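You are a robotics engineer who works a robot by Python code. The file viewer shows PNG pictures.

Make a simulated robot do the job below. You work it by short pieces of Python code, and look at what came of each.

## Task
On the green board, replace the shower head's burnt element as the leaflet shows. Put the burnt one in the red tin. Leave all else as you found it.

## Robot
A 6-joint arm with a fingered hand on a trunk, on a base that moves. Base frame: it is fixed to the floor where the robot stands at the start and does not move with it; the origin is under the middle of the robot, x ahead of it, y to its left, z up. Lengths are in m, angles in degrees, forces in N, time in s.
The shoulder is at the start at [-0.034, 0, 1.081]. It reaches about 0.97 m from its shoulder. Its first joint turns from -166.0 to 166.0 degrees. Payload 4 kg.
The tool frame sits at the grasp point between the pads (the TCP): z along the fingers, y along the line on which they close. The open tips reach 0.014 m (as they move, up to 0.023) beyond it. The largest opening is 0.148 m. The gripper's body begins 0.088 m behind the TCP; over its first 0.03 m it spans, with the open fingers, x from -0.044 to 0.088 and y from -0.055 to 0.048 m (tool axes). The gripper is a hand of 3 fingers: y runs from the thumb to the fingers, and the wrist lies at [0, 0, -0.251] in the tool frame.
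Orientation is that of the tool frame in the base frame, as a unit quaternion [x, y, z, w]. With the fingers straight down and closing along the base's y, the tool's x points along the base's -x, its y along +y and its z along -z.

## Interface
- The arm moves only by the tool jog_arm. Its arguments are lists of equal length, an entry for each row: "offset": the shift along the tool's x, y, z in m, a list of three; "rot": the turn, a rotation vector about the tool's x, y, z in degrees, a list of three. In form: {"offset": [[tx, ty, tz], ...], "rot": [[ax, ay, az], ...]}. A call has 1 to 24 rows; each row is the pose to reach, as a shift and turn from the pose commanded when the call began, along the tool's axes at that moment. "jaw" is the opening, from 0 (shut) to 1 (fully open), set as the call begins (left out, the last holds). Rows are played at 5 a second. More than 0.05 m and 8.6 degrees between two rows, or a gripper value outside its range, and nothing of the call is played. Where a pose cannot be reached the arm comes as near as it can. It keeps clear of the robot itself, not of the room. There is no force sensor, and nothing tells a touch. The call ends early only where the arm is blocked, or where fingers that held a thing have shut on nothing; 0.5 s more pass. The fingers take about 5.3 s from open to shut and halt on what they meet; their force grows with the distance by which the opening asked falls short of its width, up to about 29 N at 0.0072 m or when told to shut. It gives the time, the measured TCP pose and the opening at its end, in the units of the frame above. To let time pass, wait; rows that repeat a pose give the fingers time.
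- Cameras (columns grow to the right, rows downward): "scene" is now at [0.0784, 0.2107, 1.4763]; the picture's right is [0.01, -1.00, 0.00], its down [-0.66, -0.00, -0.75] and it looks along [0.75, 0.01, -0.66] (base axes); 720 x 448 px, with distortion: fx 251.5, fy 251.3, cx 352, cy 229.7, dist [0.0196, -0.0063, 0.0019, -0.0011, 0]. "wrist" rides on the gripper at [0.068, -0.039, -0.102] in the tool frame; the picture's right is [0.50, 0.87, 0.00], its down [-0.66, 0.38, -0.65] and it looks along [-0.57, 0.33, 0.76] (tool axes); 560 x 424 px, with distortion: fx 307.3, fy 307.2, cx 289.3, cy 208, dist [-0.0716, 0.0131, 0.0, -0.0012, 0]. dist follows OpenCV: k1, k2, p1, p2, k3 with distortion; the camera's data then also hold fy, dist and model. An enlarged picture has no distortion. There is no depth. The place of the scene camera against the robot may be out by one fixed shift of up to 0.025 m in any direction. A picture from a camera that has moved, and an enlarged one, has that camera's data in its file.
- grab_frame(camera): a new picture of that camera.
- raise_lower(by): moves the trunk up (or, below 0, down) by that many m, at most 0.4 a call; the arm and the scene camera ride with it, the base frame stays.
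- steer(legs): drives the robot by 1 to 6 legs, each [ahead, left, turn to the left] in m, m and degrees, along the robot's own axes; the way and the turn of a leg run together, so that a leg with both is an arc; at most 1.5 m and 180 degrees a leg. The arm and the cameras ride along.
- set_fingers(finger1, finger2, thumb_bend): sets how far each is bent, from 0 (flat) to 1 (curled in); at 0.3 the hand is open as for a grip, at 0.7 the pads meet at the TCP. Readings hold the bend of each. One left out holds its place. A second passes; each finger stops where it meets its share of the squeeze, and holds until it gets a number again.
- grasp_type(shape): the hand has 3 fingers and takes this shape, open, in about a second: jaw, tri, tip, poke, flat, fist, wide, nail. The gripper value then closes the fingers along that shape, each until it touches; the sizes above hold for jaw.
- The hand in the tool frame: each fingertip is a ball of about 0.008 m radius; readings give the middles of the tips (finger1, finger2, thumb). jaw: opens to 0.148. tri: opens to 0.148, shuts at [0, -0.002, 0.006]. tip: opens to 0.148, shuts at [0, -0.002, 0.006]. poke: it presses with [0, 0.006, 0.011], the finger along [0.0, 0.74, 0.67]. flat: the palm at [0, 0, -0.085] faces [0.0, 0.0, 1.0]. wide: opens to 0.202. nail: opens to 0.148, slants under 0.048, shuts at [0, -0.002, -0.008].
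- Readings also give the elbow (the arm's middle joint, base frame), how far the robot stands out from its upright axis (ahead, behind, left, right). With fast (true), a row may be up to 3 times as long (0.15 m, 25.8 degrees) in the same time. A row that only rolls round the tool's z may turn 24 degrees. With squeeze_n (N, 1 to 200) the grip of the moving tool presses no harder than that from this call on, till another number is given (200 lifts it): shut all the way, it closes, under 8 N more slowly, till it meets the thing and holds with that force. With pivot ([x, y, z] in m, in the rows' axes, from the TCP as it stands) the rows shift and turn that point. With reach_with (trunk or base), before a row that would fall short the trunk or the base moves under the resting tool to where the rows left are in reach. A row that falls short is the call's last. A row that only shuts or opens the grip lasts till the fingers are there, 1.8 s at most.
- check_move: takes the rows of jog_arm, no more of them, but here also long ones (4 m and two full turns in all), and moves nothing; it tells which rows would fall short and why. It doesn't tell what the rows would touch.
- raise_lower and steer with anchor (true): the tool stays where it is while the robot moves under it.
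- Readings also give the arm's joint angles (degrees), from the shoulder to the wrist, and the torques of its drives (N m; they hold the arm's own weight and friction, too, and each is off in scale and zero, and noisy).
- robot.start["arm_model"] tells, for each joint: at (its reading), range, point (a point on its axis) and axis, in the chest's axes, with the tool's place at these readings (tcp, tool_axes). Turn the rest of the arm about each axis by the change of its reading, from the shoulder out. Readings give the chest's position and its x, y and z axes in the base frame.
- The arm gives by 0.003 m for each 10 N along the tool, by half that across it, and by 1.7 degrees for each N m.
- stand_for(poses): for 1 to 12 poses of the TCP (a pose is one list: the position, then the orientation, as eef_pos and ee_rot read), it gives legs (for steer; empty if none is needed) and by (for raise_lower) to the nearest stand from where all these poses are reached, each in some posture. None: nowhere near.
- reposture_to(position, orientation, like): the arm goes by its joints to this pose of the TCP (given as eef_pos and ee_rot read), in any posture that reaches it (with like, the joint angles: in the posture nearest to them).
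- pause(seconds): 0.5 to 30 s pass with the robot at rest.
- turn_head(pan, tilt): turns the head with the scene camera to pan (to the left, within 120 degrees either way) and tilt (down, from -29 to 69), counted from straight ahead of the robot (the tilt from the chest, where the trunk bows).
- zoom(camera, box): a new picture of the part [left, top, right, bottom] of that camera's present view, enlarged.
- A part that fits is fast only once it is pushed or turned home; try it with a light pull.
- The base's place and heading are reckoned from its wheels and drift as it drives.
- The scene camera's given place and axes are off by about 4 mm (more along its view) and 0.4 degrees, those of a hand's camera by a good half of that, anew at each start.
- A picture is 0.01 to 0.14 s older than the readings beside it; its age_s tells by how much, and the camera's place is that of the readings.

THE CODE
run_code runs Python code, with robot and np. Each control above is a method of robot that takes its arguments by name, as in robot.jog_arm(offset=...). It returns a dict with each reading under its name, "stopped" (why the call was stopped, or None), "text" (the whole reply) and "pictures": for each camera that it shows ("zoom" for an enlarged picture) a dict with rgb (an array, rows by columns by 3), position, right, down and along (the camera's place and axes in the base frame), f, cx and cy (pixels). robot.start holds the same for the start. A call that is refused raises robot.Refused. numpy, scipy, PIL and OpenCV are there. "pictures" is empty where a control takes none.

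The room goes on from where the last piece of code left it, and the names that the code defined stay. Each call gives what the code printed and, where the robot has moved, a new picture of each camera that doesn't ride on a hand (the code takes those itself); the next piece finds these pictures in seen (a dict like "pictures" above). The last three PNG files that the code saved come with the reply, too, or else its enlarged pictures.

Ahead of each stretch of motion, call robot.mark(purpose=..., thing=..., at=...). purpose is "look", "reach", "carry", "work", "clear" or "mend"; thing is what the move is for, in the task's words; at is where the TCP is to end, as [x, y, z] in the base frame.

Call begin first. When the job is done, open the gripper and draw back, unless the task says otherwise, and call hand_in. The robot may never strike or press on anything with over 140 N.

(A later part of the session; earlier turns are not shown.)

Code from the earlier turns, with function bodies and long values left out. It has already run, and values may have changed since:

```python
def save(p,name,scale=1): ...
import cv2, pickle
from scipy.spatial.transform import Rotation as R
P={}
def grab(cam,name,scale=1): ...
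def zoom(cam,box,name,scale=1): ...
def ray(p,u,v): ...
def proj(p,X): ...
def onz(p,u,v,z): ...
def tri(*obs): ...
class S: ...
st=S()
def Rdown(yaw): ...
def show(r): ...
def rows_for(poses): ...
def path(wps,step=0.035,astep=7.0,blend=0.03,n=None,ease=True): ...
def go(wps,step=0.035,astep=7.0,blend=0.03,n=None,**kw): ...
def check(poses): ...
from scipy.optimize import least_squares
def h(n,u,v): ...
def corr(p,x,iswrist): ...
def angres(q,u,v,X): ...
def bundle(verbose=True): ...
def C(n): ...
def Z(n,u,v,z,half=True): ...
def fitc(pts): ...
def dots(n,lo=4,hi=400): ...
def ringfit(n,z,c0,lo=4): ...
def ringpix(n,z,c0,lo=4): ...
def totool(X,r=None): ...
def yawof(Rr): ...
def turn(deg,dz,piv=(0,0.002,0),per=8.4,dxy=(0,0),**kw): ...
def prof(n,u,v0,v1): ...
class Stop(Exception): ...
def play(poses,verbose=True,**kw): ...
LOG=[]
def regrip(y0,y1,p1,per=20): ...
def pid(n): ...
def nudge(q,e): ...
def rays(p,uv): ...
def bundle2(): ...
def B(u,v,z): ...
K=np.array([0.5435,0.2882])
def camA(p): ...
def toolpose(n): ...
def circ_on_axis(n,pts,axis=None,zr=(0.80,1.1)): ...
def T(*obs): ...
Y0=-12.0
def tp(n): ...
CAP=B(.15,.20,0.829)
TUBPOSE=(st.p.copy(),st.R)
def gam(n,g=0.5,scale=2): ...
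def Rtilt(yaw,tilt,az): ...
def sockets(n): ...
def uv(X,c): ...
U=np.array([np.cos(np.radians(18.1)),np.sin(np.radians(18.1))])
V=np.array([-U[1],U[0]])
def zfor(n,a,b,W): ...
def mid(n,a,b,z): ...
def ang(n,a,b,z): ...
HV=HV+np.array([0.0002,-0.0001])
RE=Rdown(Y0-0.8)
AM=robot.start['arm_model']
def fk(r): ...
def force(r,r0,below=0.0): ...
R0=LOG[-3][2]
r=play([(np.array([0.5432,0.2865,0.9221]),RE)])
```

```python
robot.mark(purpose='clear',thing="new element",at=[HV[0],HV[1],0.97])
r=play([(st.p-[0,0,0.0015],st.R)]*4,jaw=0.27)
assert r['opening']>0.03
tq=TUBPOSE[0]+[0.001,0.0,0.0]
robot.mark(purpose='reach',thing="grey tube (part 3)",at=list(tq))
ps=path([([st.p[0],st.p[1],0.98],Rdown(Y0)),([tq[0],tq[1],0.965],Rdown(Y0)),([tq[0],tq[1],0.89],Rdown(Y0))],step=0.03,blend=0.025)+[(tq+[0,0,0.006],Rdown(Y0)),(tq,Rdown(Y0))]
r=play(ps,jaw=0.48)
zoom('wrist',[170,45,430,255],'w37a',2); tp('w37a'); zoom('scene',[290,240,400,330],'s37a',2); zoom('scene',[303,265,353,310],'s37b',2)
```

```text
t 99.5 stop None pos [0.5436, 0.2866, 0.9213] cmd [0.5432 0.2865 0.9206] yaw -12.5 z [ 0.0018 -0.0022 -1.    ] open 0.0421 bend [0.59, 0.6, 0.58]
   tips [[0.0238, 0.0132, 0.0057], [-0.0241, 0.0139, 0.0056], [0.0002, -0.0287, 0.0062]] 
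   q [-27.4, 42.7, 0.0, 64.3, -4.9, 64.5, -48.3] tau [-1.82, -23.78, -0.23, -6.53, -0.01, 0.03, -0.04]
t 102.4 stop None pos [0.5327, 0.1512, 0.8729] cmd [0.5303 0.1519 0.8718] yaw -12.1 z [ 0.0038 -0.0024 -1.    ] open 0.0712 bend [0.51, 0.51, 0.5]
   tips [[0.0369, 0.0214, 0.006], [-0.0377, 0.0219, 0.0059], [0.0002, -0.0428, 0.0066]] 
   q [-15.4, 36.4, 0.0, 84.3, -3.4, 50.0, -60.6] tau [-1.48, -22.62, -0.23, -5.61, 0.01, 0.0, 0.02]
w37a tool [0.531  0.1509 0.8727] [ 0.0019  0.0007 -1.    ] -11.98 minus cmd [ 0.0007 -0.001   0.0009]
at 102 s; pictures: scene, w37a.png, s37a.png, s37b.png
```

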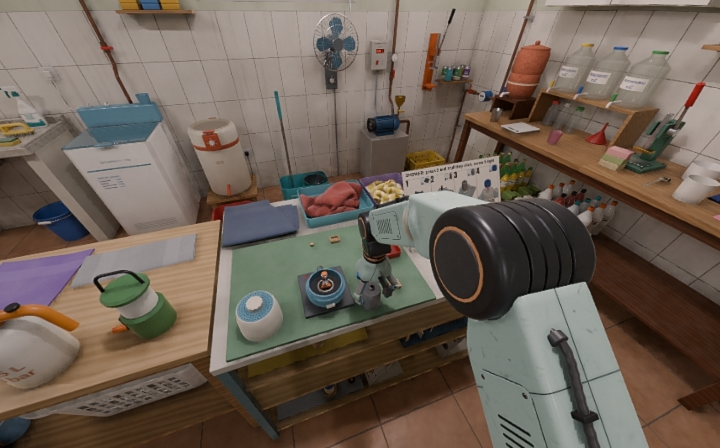

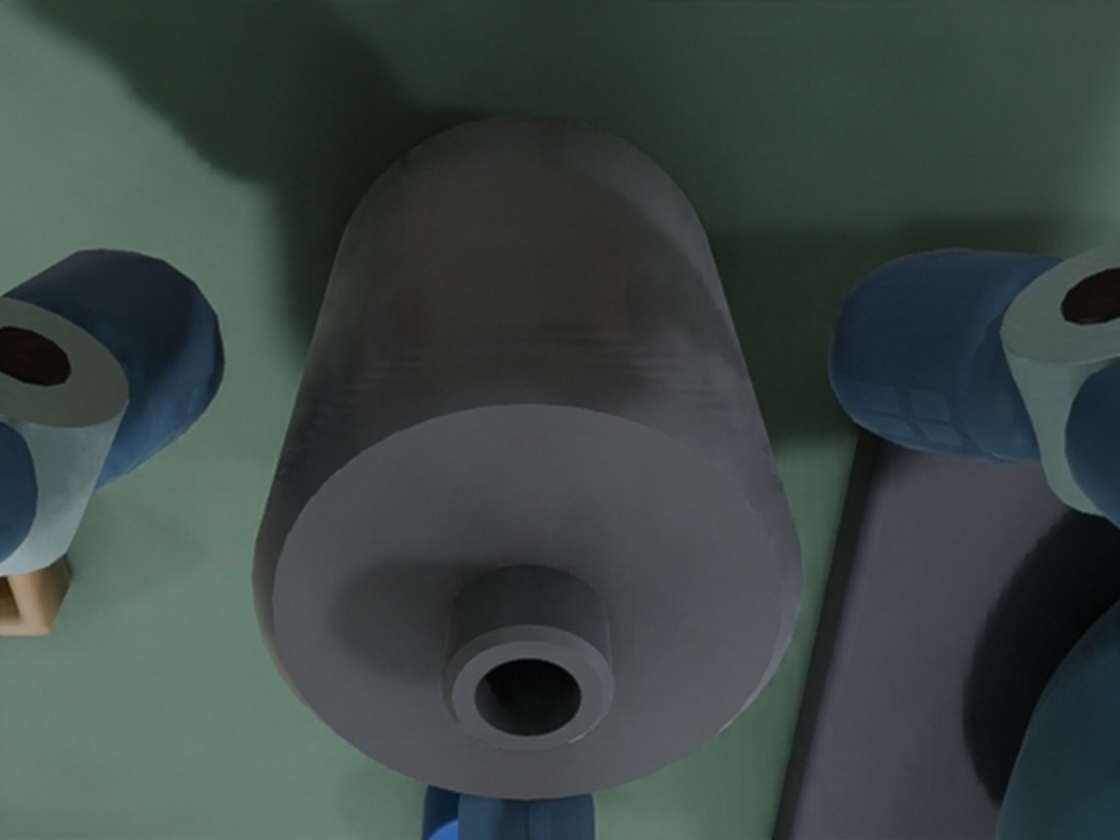

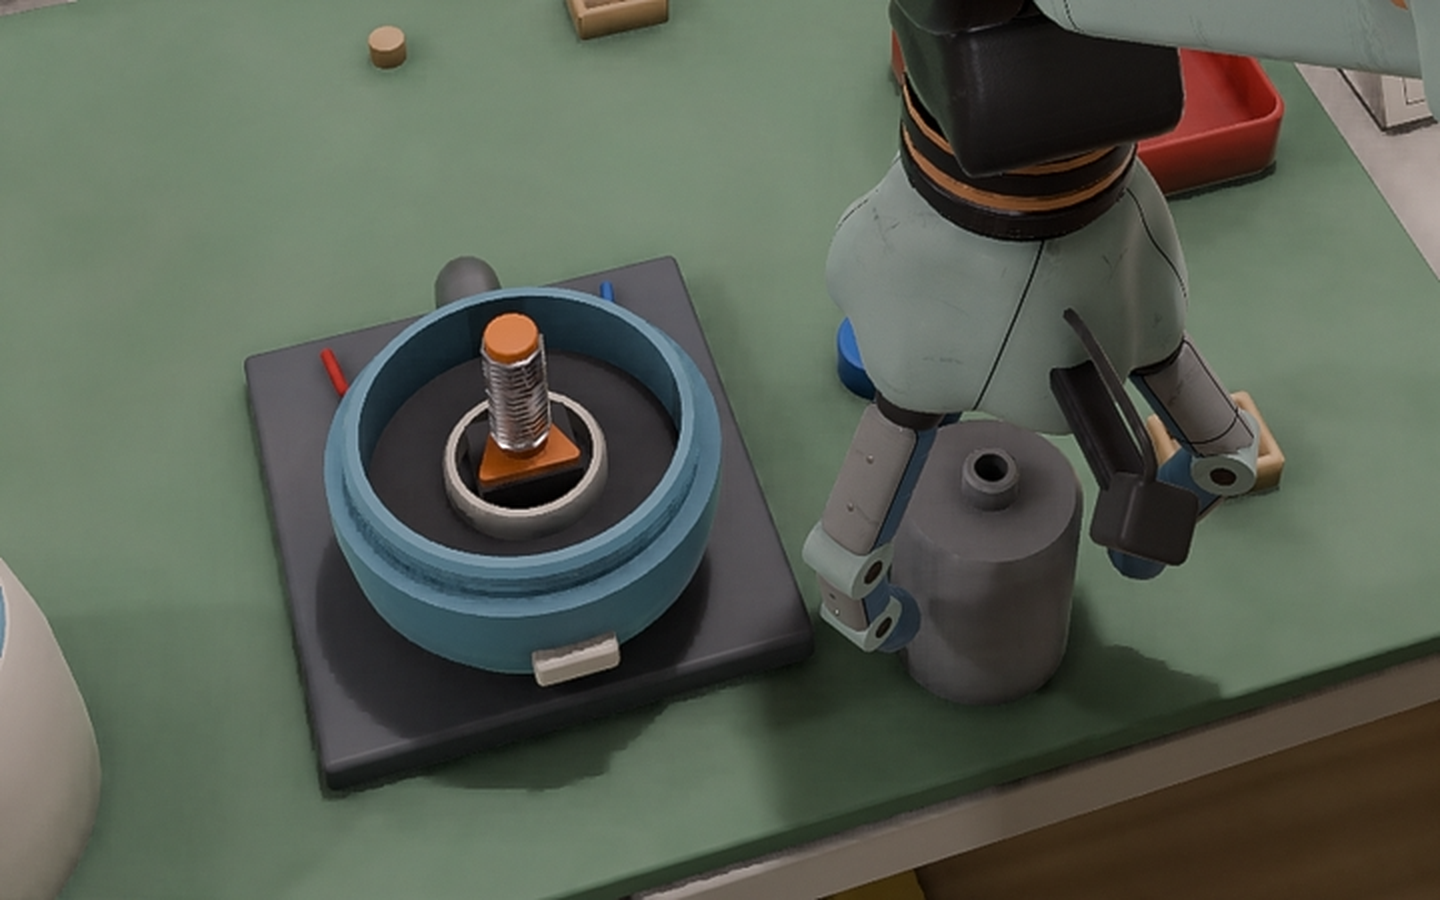

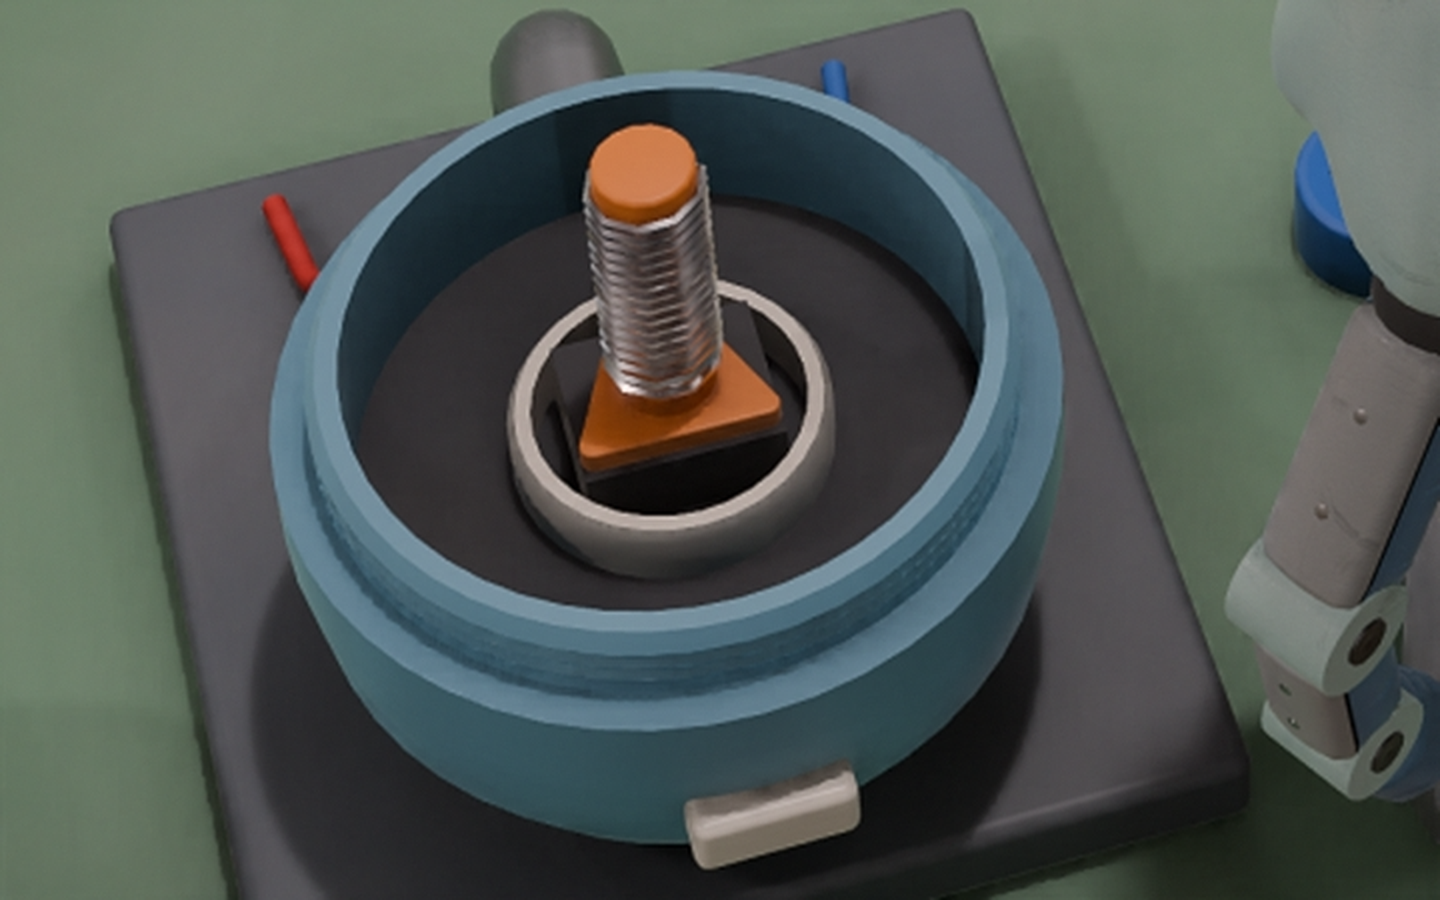

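```python
r=play([(st.p,st.R)],jaw=0.0)
assert 0.044<r['opening']<0.056
zoom('wrist',[170,45,430,255],'w38a',2)
TV=np.array([0.5432,0.2880])
robot.mark(purpose='carry',thing="grey tube (part 3)",at=[TV[0],TV[1],0.932])
p0=st.p.copy()
ps=[(p0+[0,0,0.004],st.R)]+path([([p0[0],p0[1],0.96],Rdown(Y0)),([p0[0]+0.004,p0[1]+0.04,1.03],Rdown(Y0)),([TV[0],TV[1],1.03],Rdown(Y0)),([TV[0],TV[1],0.975],Rdown(Y0))],step=0.026,blend=0.022)+[(np.r_[TV,z],Rdown(Y0)) for z in (0.963,0.955,0.951)]
r=play(ps)
zoom('wrist',[170,30,430,240],'w39a',2); gam('w39a',0.6); tp('w39a'); zoom('scene',[295,250,355,315],'s39a',2); gam('s39a',0.6)
```

```text
t 104.0 stop None pos [0.5326, 0.1515, 0.8729] cmd [0.5303 0.1519 0.8718] yaw -12.1 z [ 0.0038 -0.0024 -1.    ] open 0.0499 bend [0.58, 0.58, 0.57]
   tips [[0.0269, 0.0165, 0.0046], [-0.0265, 0.0162, 0.0052], [0.0005, -0.0312, 0.0048]] 
   q [-15.5, 36.4, 0.0, 84.4, -3.4, 50.0, -60.5] tau [-1.23, -22.45, -0.23, -5.89, -0.01, 0.05, -0.02]
t 107.9 stop None pos [0.5421, 0.2877, 0.9506] cmd [0.5432 0.288  0.951 ] yaw -12.1 z [ 0.0038 -0.0024 -1.    ] open 0.0498 bend [0.58, 0.58, 0.57]
   tips [[0.0269, 0.0165, 0.0046], [-0.0265, 0.0162, 0.0052], [0.0005, -0.0312, 0.0048]] 
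   q [-27.7, 41.1, 0.0, 62.4, -4.8, 68.1, -48.8] tau [-1.89, -24.59, -0.13, -6.81, -0.02, 0.11, -0.02]
w39a tool [0.5437 0.2885 0.9521] [ 0.0019 -0.0011 -1.    ] -12.01 minus cmd [0.0005 0.0005 0.0011]
at 108 s; pictures: scene, w38a.png, w39a.png, s39a.png
```

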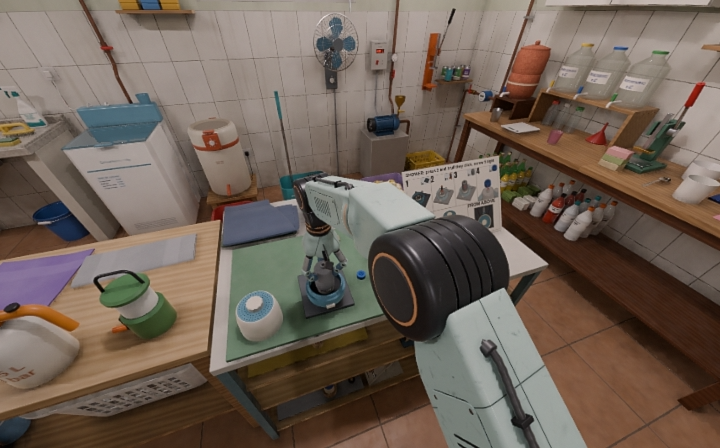

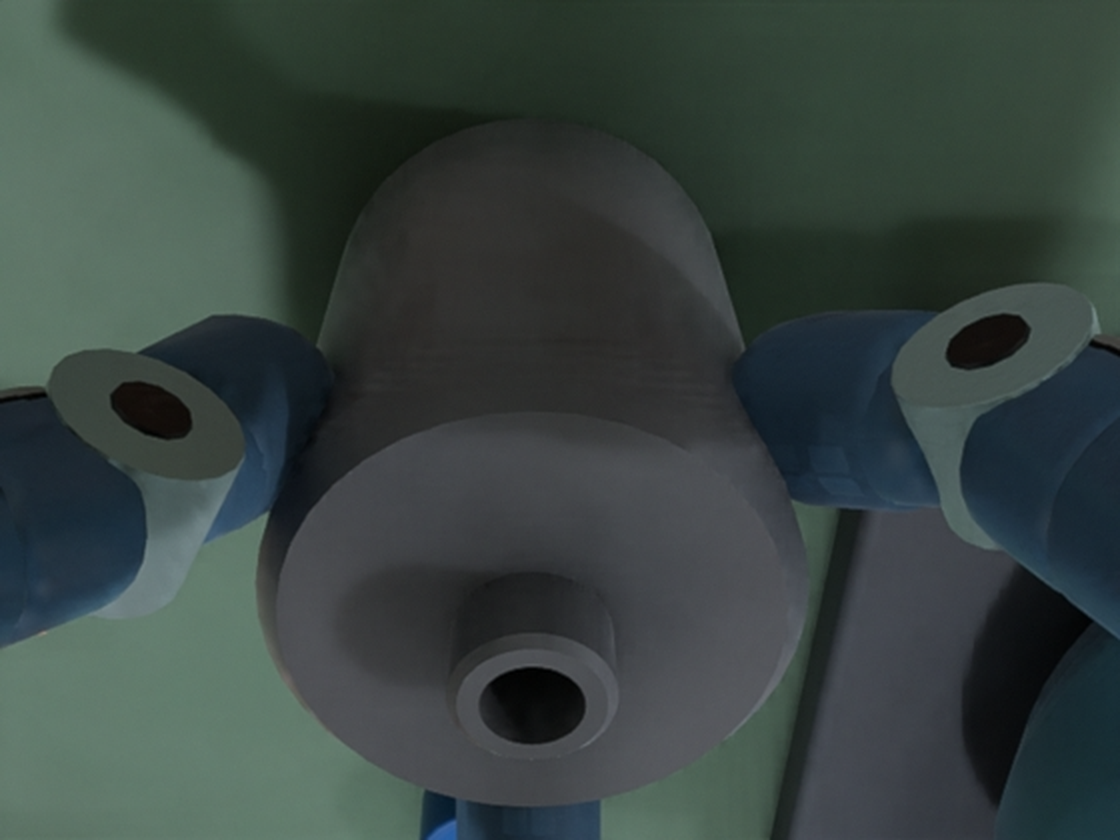

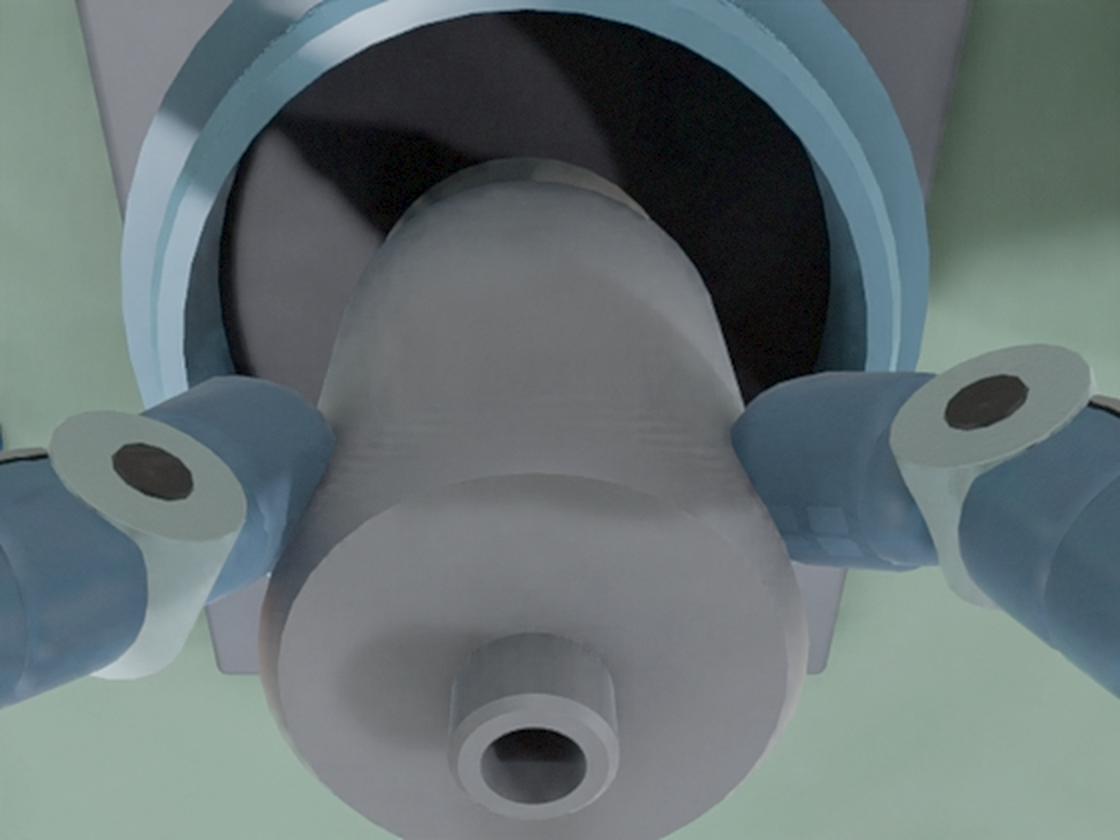

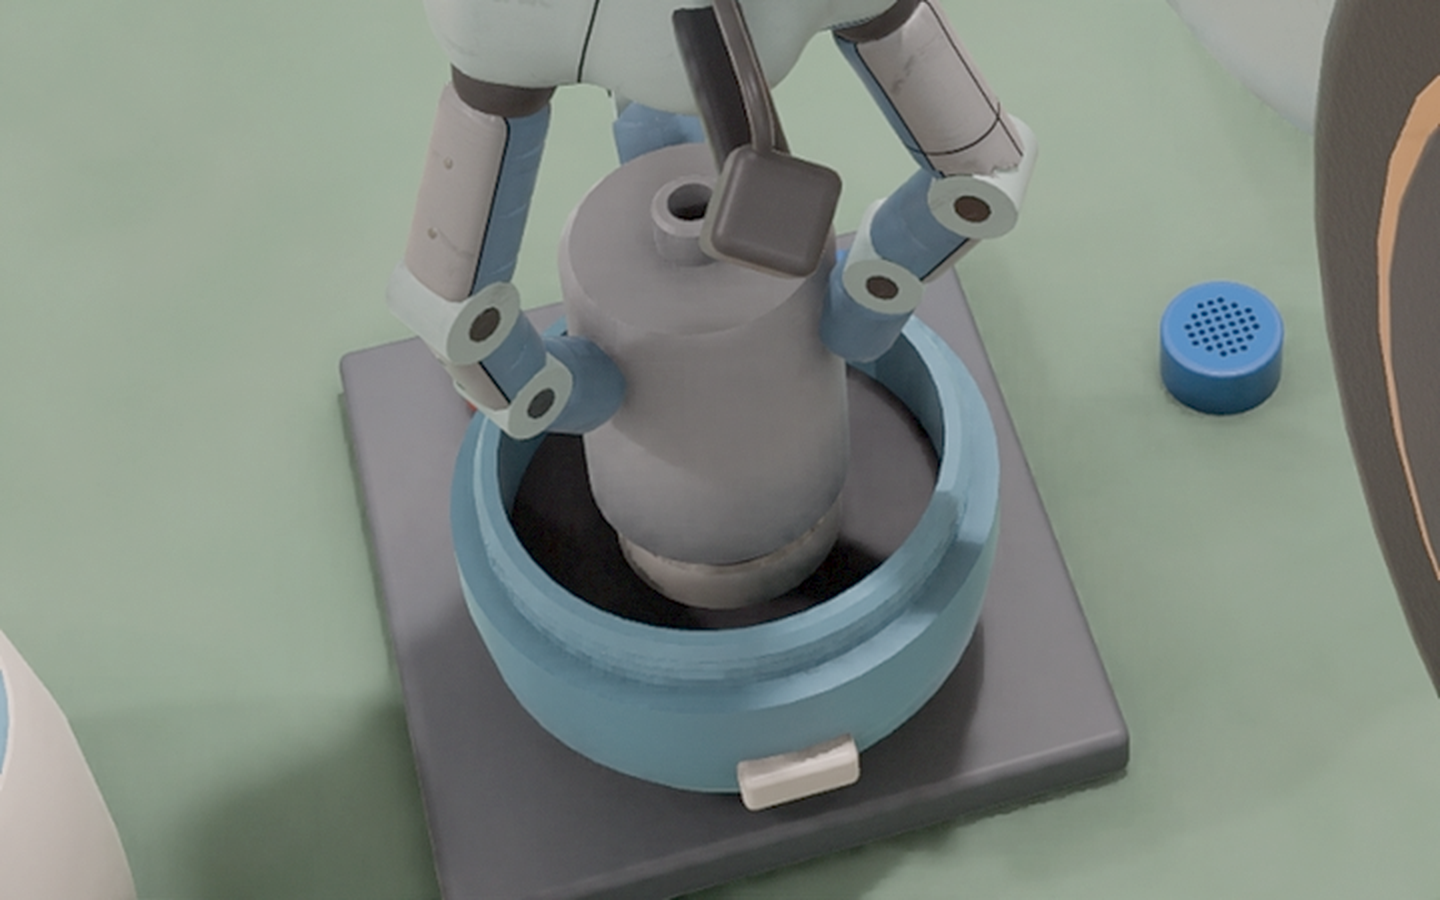

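```python
from scipy.ndimage import map_coordinates, gaussian_filter
def edgepts(n,c,z,Rr,angs,win=4.0,thr=3.0):
    q=C(n); im=gaussian_filter((P[n]['rgb'].astype(float)/255)**0.6*255,(0.8,0.8,0)); a=np.radians(angs)
    d=np.c_[np.cos(a),np.sin(a),0*a]; X=np.r_[c,z]+Rr*d
    p=proj(q,X); t=proj(q,X+1e-4*np.c_[-np.sin(a),np.cos(a),0*a])-p; t/=np.linalg.norm(t,axis=1,keepdims=True); nn=np.c_[t[:,1],-t[:,0]]
    s=np.arange(-win,win+.01,.25); out=[]
    for pi,ni in zip(p,nn):
        xy=pi+s[:,None]*ni
        if xy.min()<1 or xy[:,0].max()>im.shape[1]-2 or xy[:,1].max()>im.shape[0]-2: continue
        v=np.stack([map_coordinates(im[...,k],[xy[:,1],xy[:,0]],order=3,prefilter=False) for k in range(3)],1)
        g=np.linalg.norm(np.gradient(v,axis=0),axis=1)*4; k=g.argmax()
        if g[k]>thr and 1<k<len(s)-2: out.append(xy[k])
    return np.array(out)
def circ3(n,uvs,Rr,x0):
    q=C(n); d=rays(q,uvs); o=q['position']
    f=lambda x:(np.linalg.norm((o+d*((x[2]-o[2])/d[:,2:]))[:,:2]-x[:2],axis=1)-Rr)/0.0001
    s=least_squares(f,x0,loss='cauchy',x_scale=0.001); return s.x,np.median(np.abs(s.fun))*0.0001,len(uvs)
def track(n,pts,Rr,z0,angs):
    u=[h(n,*p)[1:] for p in pts]; x,_,_=circ3(n,u,Rr,np.r_[K,z0])
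    for w in (3,2): x,e,k=circ3(n,edgepts(n,x[:2],x[2],Rr,angs,w),Rr,x)
    return x,round(e,5),k
A1=np.arange(198-100,198+101,2.); A2=np.arange(0,360,3.); A3=np.arange(198-55,198+56,2.)
def rel(n,col,top,bot,hole):
    c=track(n,col,0.0463,0.897,A1); t=track(n,top,0.025,0.95,A2)
    bp=edgepts(n,t[0][:2],t[0][2]-0.071,0.0278,A3,4); cb=fitc([onz(C(n),u,v,t[0][2]-0.071) for u,v in bp])
    print(n,'collar',c,'top',t); print('   top rel',uv(t[0],c[0]),'dz %.4f'%(t[0][2]-c[0][2]),'hole',uv(Z(n,*hole,t[0][2]+0.010),c[0]),'bottom front',uv(Z(n,*bot,t[0][2]-0.071),c[0]),uv(cb[0],c[0]),cb[1])
rel('w20a',[(148,300),(250,113),(520,5),(790,110),(893,300)],[(268,618),(522,422),(777,618),(340,490),(700,485)],(520,125),(521,712))
rel('w39a',[(184,330),(275,117),(525,11),(780,120),(867,330)],[(281,665),(533,473),(787,665),(350,535),(710,535)],(530,181),(533,765))
```

```text
w20a collar (array([0.5412, 0.2884, 0.8987]), np.float64(3e-05), 75) top (array([0.5422, 0.2888, 0.942 ]), np.float64(3e-05), 102)
   top rel [0.0011 0.0001] dz 0.0433 hole [0.0009 0.0001] bottom front [-0.0263 -0.0002] [ 0.001 -0.   ] 0.027433268197038545
w39a collar (array([0.5421, 0.2882, 0.9007]), np.float64(4e-05), 89) top (array([0.5437, 0.2892, 0.9631]), np.float64(3e-05), 74)
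   top rel [0.0019 0.0005] dz 0.0624 hole [0.0017 0.0005] bottom front [-0.0254  0.0006] [0.0026 0.0006] 0.028186971876822384
at 108 s; pictures: none, as the robot has not moved
```

```python
R0=st.last
TV=TV-0.0008*U-0.0006*V
robot.mark(purpose='work',thing="grey tube (part 3)",at=[TV[0],TV[1],0.932])
r=play([(np.r_[TV,z],Rdown(Y0)) for z in (0.947,0.944,0.9415,0.939,0.9365)])
F=force(r,R0,0.06); print(F)
if abs(F[2])<4:
    r=play([(np.r_[TV,z],Rdown(Y0)) for z in (0.934,0.9315,0.929,0.9265,0.9245,0.923)]); print(force(r,R0,0.03))
zoom('wrist',[170,45,430,255],'w40a',2); gam('w40a',0.6); tp('w40a'); zoom('scene',[285,245,365,325],'s40a',2)
```

```text
t 109.4 stop None pos [0.5421, 0.2871, 0.9373] cmd [0.5426 0.2872 0.9365] yaw -12.1 z [ 0.0038 -0.0024 -1.    ] open 0.0498 bend [0.58, 0.58, 0.57]
   tips [[0.0269, 0.0165, 0.0046], [-0.0265, 0.0162, 0.0052], [0.0003, -0.0301, 0.0051]] 
   q [-27.6, 41.6, 0.0, 63.7, -4.9, 66.3, -48.8] tau [-1.61, -24.68, -0.22, -6.53, 0.01, -0.06, -0.06]
[ 0.4  0.1 -0.6]
t 110.8 stop None pos [0.5427, 0.287, 0.931] cmd [0.5426 0.2872 0.923 ] yaw -12.1 z [ 0.0082  0.0011 -1.    ] open 0.0503 bend [0.58, 0.58, 0.57]
   tips [[0.0265, 0.0173, 0.0048], [-0.0265, 0.0162, 0.0052], [-0.0003, -0.0298, 0.0033]] 
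   q [-27.5, 42.1, 0.0, 64.0, -4.9, 65.2, -48.8] tau [-0.4, -14.92, -0.19, -2.85, -0.15, -0.66, -0.07]
[  3.    0.6 -15.8]
w40a tool [0.5424 0.2869 0.9299] [ 0.0055  0.0025 -1.    ] -12.05 minus cmd [-0.0002 -0.0003  0.0069]
at 111 s; pictures: scene, w40a.png, s40a.png
```

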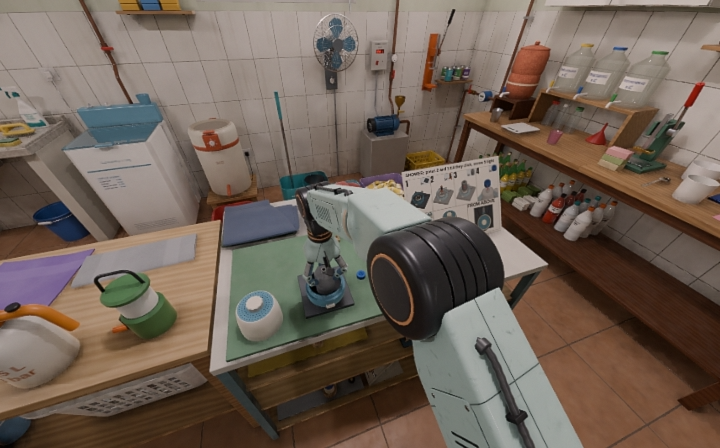

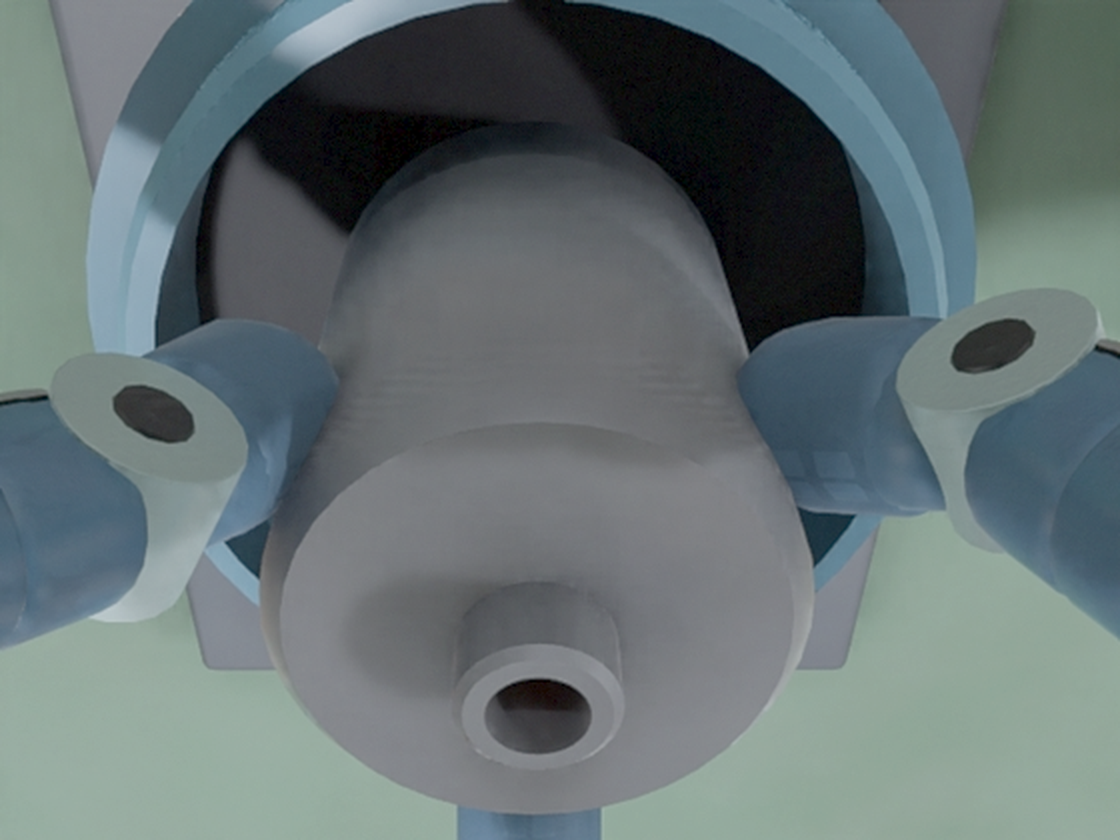

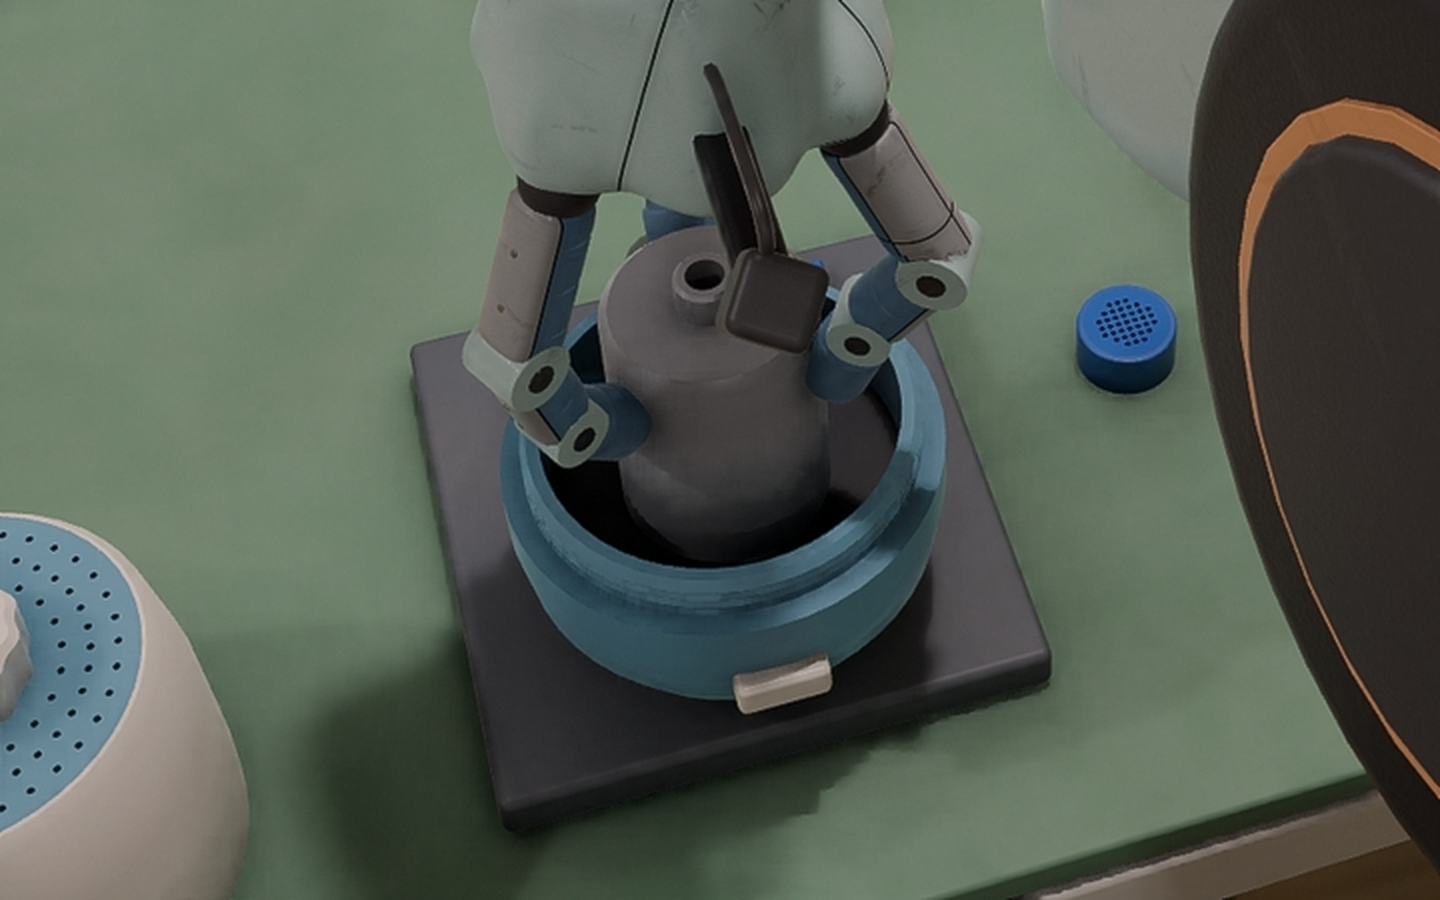

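```python
args=([(155,300),(258,110),(530,1),(800,108),(907,300)],[(282,620),(538,423),(794,620),(352,492),(716,487)],(532,121),(538,716))
rel('w40a',*args)
r=play([(np.r_[TV-[0.0003,0],z],Rdown(Y0)) for z in (0.928,0.932,0.9338)]); print(force(r,R0,0.01))
zoom('wrist',[170,45,430,255],'w41a',2); gam('w41a',0.6); tp('w41a'); rel('w41a',*args)
```

```text
w40a collar (array([0.5417, 0.2877, 0.8984]), np.float64(4e-05), 71) top (array([0.5427, 0.2881, 0.9417]), np.float64(4e-05), 100)
   top rel [ 0.0011 -0.    ] dz 0.0433 hole [0.001 0.   ] bottom front [-0.0262  0.0002] [0.0012 0.    ] 0.027550255097133547
t 111.6 stop None pos [0.5431, 0.2857, 0.9307] cmd [0.5423 0.2872 0.9338] yaw -12.0 z [ 0.002  -0.0002 -1.    ] open 0.0501 bend [0.58, 0.58, 0.57]
   tips [[0.0271, 0.0153, 0.0054], [-0.0265, 0.0162, 0.0052], [0.0004, -0.0302, 0.0055]] 
   q [-27.5, 41.8, 0.0, 64.1, -4.9, 65.6, -48.8] tau [-2.08, -28.25, -0.22, -8.54, -0.1, 0.39, 0.01]
[-0.8 -0.7  6.1]
w41a tool [0.5416 0.2871 0.9303] [ 0.0001 -0.0011 -1.    ] -12.02 minus cmd [-0.0007 -0.0001 -0.0035]
w41a collar (array([0.5408, 0.2877, 0.898 ]), np.float64(4e-05), 71) top (array([0.5424, 0.2882, 0.9419]), np.float64(0.0001), 23)
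   top rel [ 0.0016 -0.    ] dz 0.0440 hole [0.0014 0.0003] bottom front [-0.0264  0.0003] [0.0009 0.    ] 0.02751196587282478
at 112 s; pictures: scene, w41a.png
```

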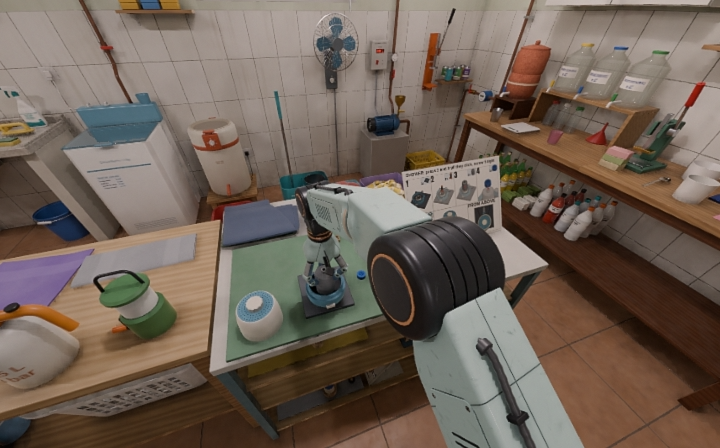

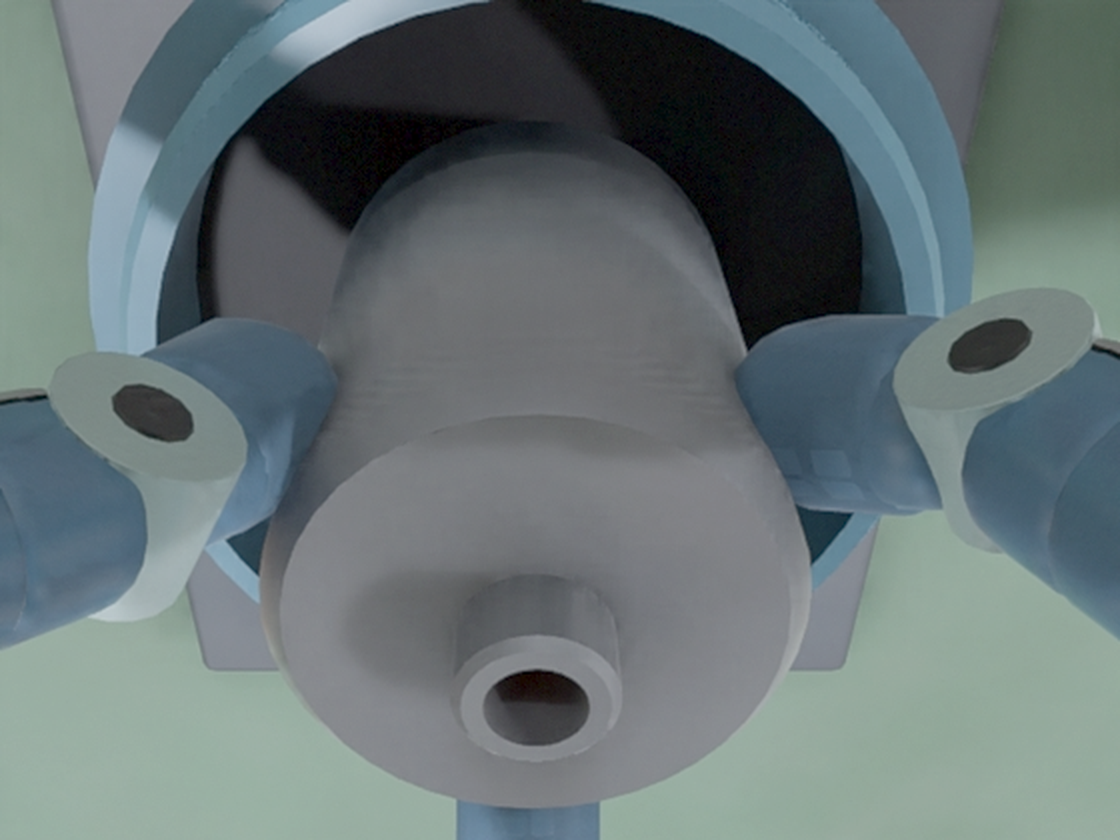

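```python
rel('w41a',args[0],[(282,612),(537,415),(792,612),(352,484),(716,480)],(532,120),(536,707))
robot.mark(purpose='clear',thing="grey tube (part 3)",at=[TV[0],TV[1],0.985])
r=play([(st.p-[0,0,0.002],st.R)]*4,jaw=0.45)
assert r['opening']>0.062
cq=np.array([CAP[0]+0.0008,CAP[1]+0.0005,0.8285])
robot.mark(purpose='reach',thing="blue cap (part 4)",at=list(cq))
r=go([([st.p[0],st.p[1],0.995],Rdown(Y0)),([cq[0],cq[1],0.985],Rdown(Y0)),([cq[0],cq[1],0.885],Rdown(Y0))],step=0.032,blend=0.028,jaw=0.45)
zoom('wrist',[215,40,375,200],'w42a',2); zoom('scene',[310,225,410,315],'s42a',2)
def capdots(n):
    im=P[n]['rgb'].astype(np.float32); bg=cv2.medianBlur(P[n]['rgb'],25).astype(np.float32)
    m=((im[...,2]<bg[...,2]*0.55)&(bg[...,2]>bg[...,0]*2.5+20)).astype(np.uint8)
    k,lab,s_,cen=cv2.connectedComponentsWithStats(m)
    d=np.array([cen[i] for i in range(1,k) if 12<=s_[i,4]<=150 and s_[i,2]<15 and s_[i,3]<15 and s_[i,4]>0.55*s_[i,2]*s_[i,3]])
    return d[np.linalg.norm(d-np.median(d,0),axis=1).argmin()],d
c,d=capdots('w42a'); X=onz(C('w42a'),*c,0.8265); p,_=tp('w42a'); print(len(d),X,'rel tool',X-p)
```

```text
w41a collar (array([0.5408, 0.2877, 0.898 ]), np.float64(4e-05), 71) top (array([0.5418, 0.2881, 0.9412]), np.float64(4e-05), 105)
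   top rel [0.0011 0.    ] dz 0.0432 hole [0.001  0.0001] bottom front [-0.0263  0.0003] [0.0009 0.    ] 0.027379084592334228
t 112.6 stop None pos [0.5418, 0.2871, 0.9324] cmd [0.5423 0.2872 0.9318] yaw -12.0 z [ 0.004  -0.0004 -1.    ] open 0.0676 bend [0.52, 0.52, 0.51]
   tips [[0.035, 0.0215, 0.0045], [-0.0348, 0.0203, 0.0054], [-0.0001, -0.0409, 0.0051]] 
   q [-27.5, 41.9, 0.0, 63.9, -4.9, 65.7, -48.8] tau [-1.84, -23.49, -0.19, -6.57, -0.02, 0.1, -0.02]
t 115.1 stop None pos [0.6308, 0.1793, 0.8853] cmd [0.6319 0.1791 0.885 ] yaw -12.0 z [ 0.004  -0.0004 -1.    ] open 0.0682 bend [0.52, 0.52, 0.51]
   tips [[0.035, 0.0215, 0.0045], [-0.0348, 0.0203, 0.0054], [-0.0001, -0.0409, 0.0051]] 
   q [-15.5, 53.6, 0.0, 47.2, -2.7, 69.9, -61.7] tau [-1.39, -25.26, -0.27, -6.53, -0.04, -0.03, -0.01]
w42a tool [0.6306 0.1778 0.8848] [ 0.0018  0.0011 -1.    ] -11.9 minus cmd [-0.0013 -0.0012 -0.0002]
37 [0.6308 0.1783 0.8265] rel tool [ 0.0002  0.0004 -0.0583]
at 115 s; pictures: scene, w42a.png, s42a.png
```

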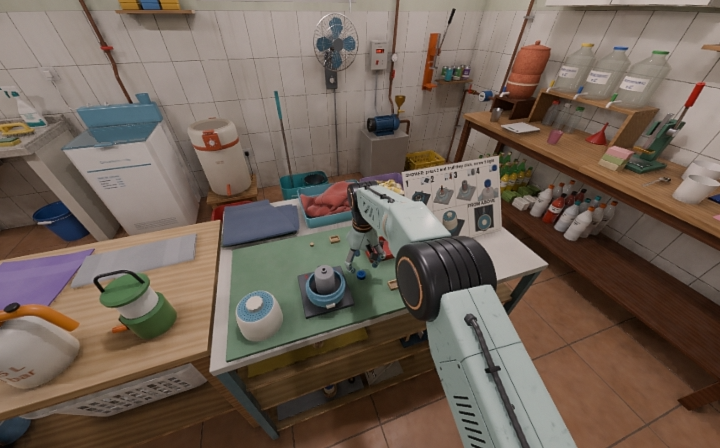

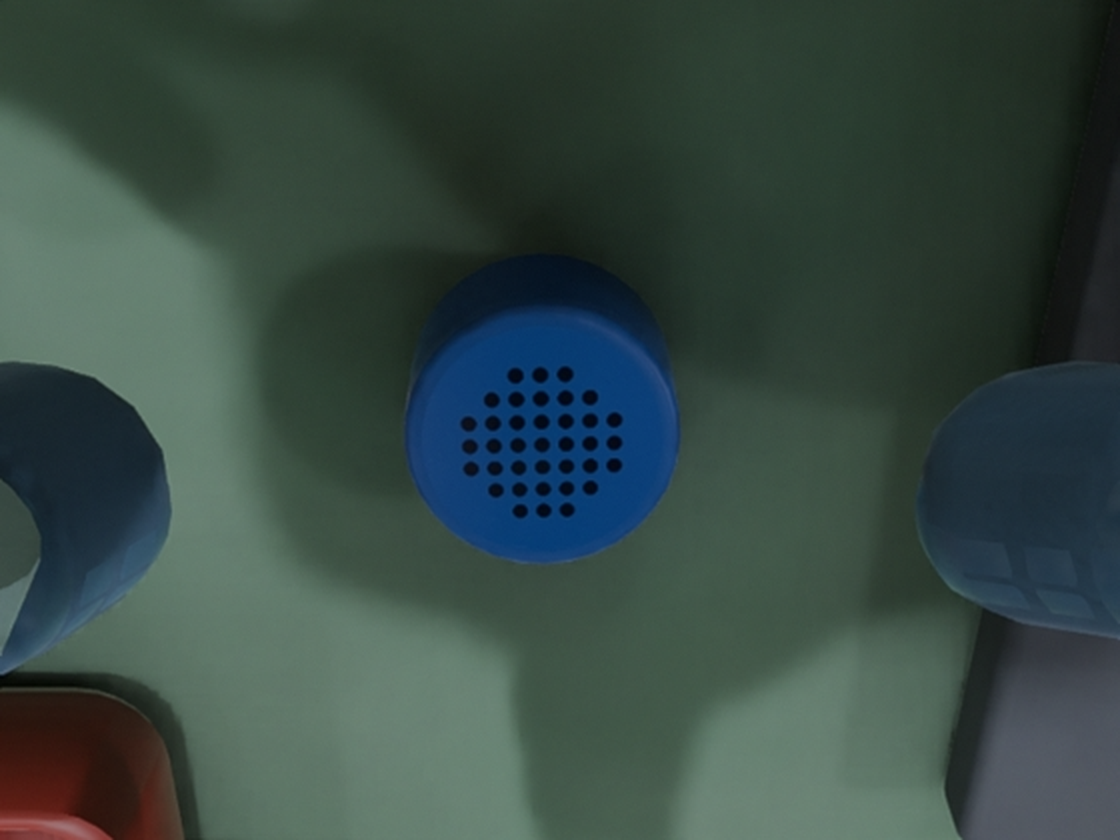

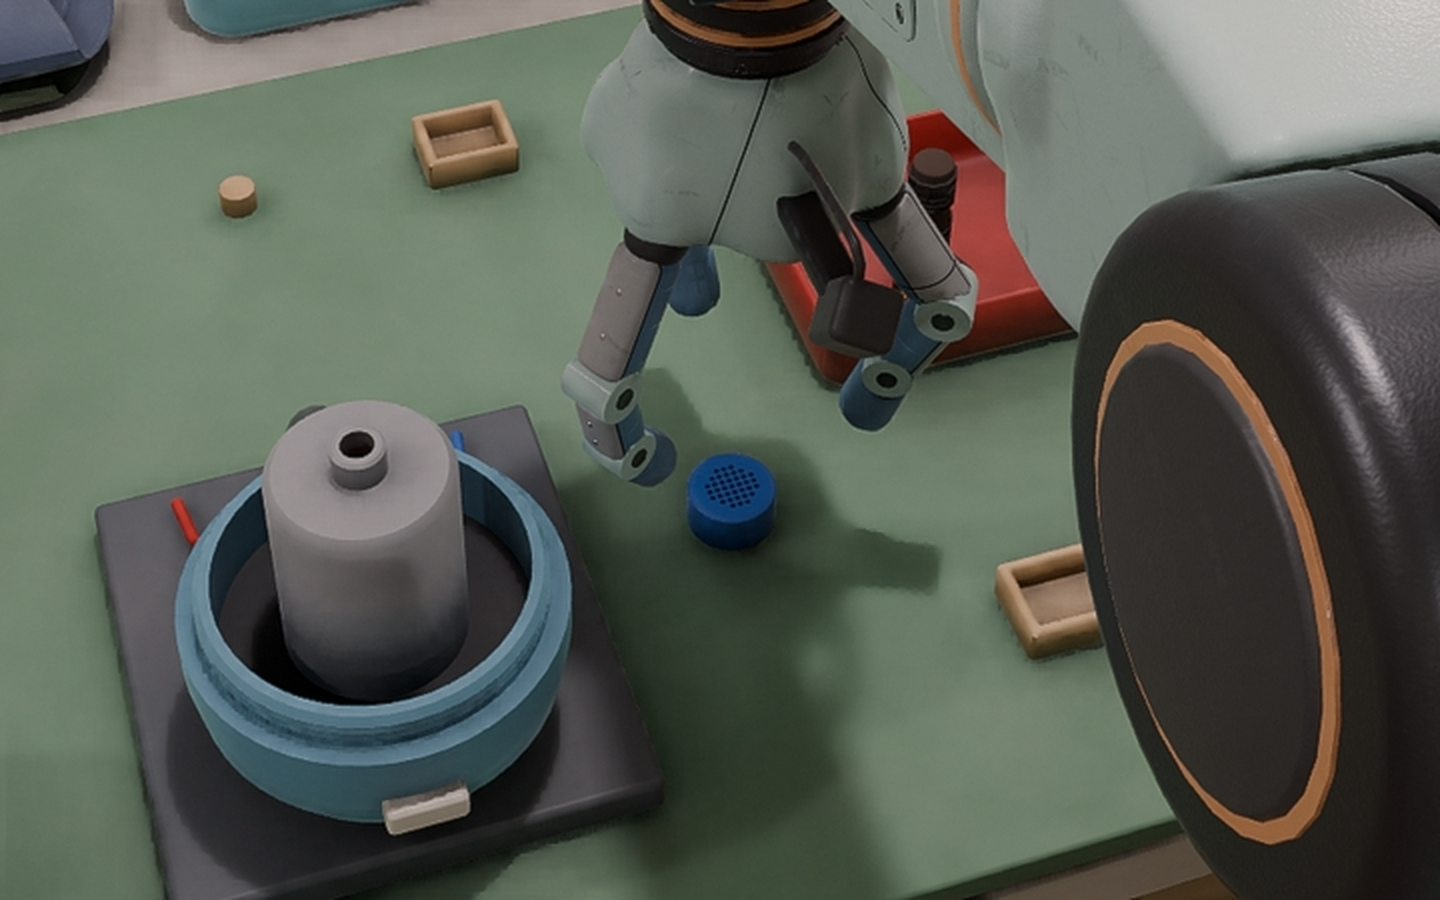

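```python
r=go([(cq,Rdown(Y0))],step=0.014,jaw=0.28)
r=play([(st.p,st.R)],jaw=0.0,squeeze_n=10)
assert 0.02<r['opening']<0.032
zoom('wrist',[200,60,390,250],'w43a',2)
CV=np.array([0.5428,0.2873])
robot.mark(purpose='carry',thing="blue cap (part 4)",at=[CV[0],CV[1],0.9595])
ps=path([([cq[0],cq[1],0.995],Rdown(Y0)),([CV[0],CV[1],0.997],Rdown(Y0)),([CV[0],CV[1],0.982],Rdown(Y0))],step=0.03,blend=0.04)+[(np.r_[CV,0.978],Rdown(Y0))]
r=play(ps)
zoom('wrist',[200,60,390,250],'w44a',2); gam('w44a',0.7); tp('w44a'); zoom('scene',[300,250,350,294],'s44a',2)
```

```text
t 116.7 stop None pos [0.6328, 0.1799, 0.8279] cmd [0.6319 0.1791 0.8285] yaw -12.0 z [ 0.004  -0.0004 -1.    ] open 0.0411 bend [0.59, 0.59, 0.59]
   tips [[0.0249, 0.0137, 0.0058], [-0.023, 0.0141, 0.0064], [0.0005, -0.0279, 0.0061]] 
   q [-15.3, 58.0, 0.0, 47.9, -2.8, 64.8, -61.7] tau [-1.21, -26.42, -0.22, -6.85, -0.01, 0.08, -0.07]
t 118.2 stop None pos [0.6328, 0.1799, 0.828] cmd [0.6319 0.1791 0.8285] yaw -12.0 z [ 0.004  -0.0004 -1.    ] open 0.0261 bend [0.63, 0.64, 0.63]
   tips [[0.0183, 0.01, 0.0048], [-0.017, 0.0087, 0.0053], [0.0002, -0.0191, 0.005]] 
   q [-15.3, 58.0, 0.0, 47.9, -2.8, 64.8, -61.7] tau [-1.39, -26.66, -0.25, -6.55, -0.03, 0.03, -0.01]
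t 121.1 stop None pos [0.5418, 0.2874, 0.9782] cmd [0.5428 0.2873 0.978 ] yaw -12.0 z [ 0.004  -0.0004 -1.    ] open 0.0259 bend [0.63, 0.64, 0.63]
   tips [[0.0183, 0.01, 0.0048], [-0.0169, 0.0095, 0.0052], [0.0002, -0.0191, 0.005]] 
   q [-27.9, 39.6, 0.0, 60.7, -4.8, 71.3, -48.9] tau [-1.48, -24.34, -0.2, -6.97, 0.04, 0.01, -0.07]
w44a tool [0.5428 0.2873 0.9773] [ 0.001   0.0002 -1.    ] -12.02 minus cmd [-0.      0.     -0.0007]
at 121 s; pictures: scene, w43a.png, w44a.png, s44a.png
```

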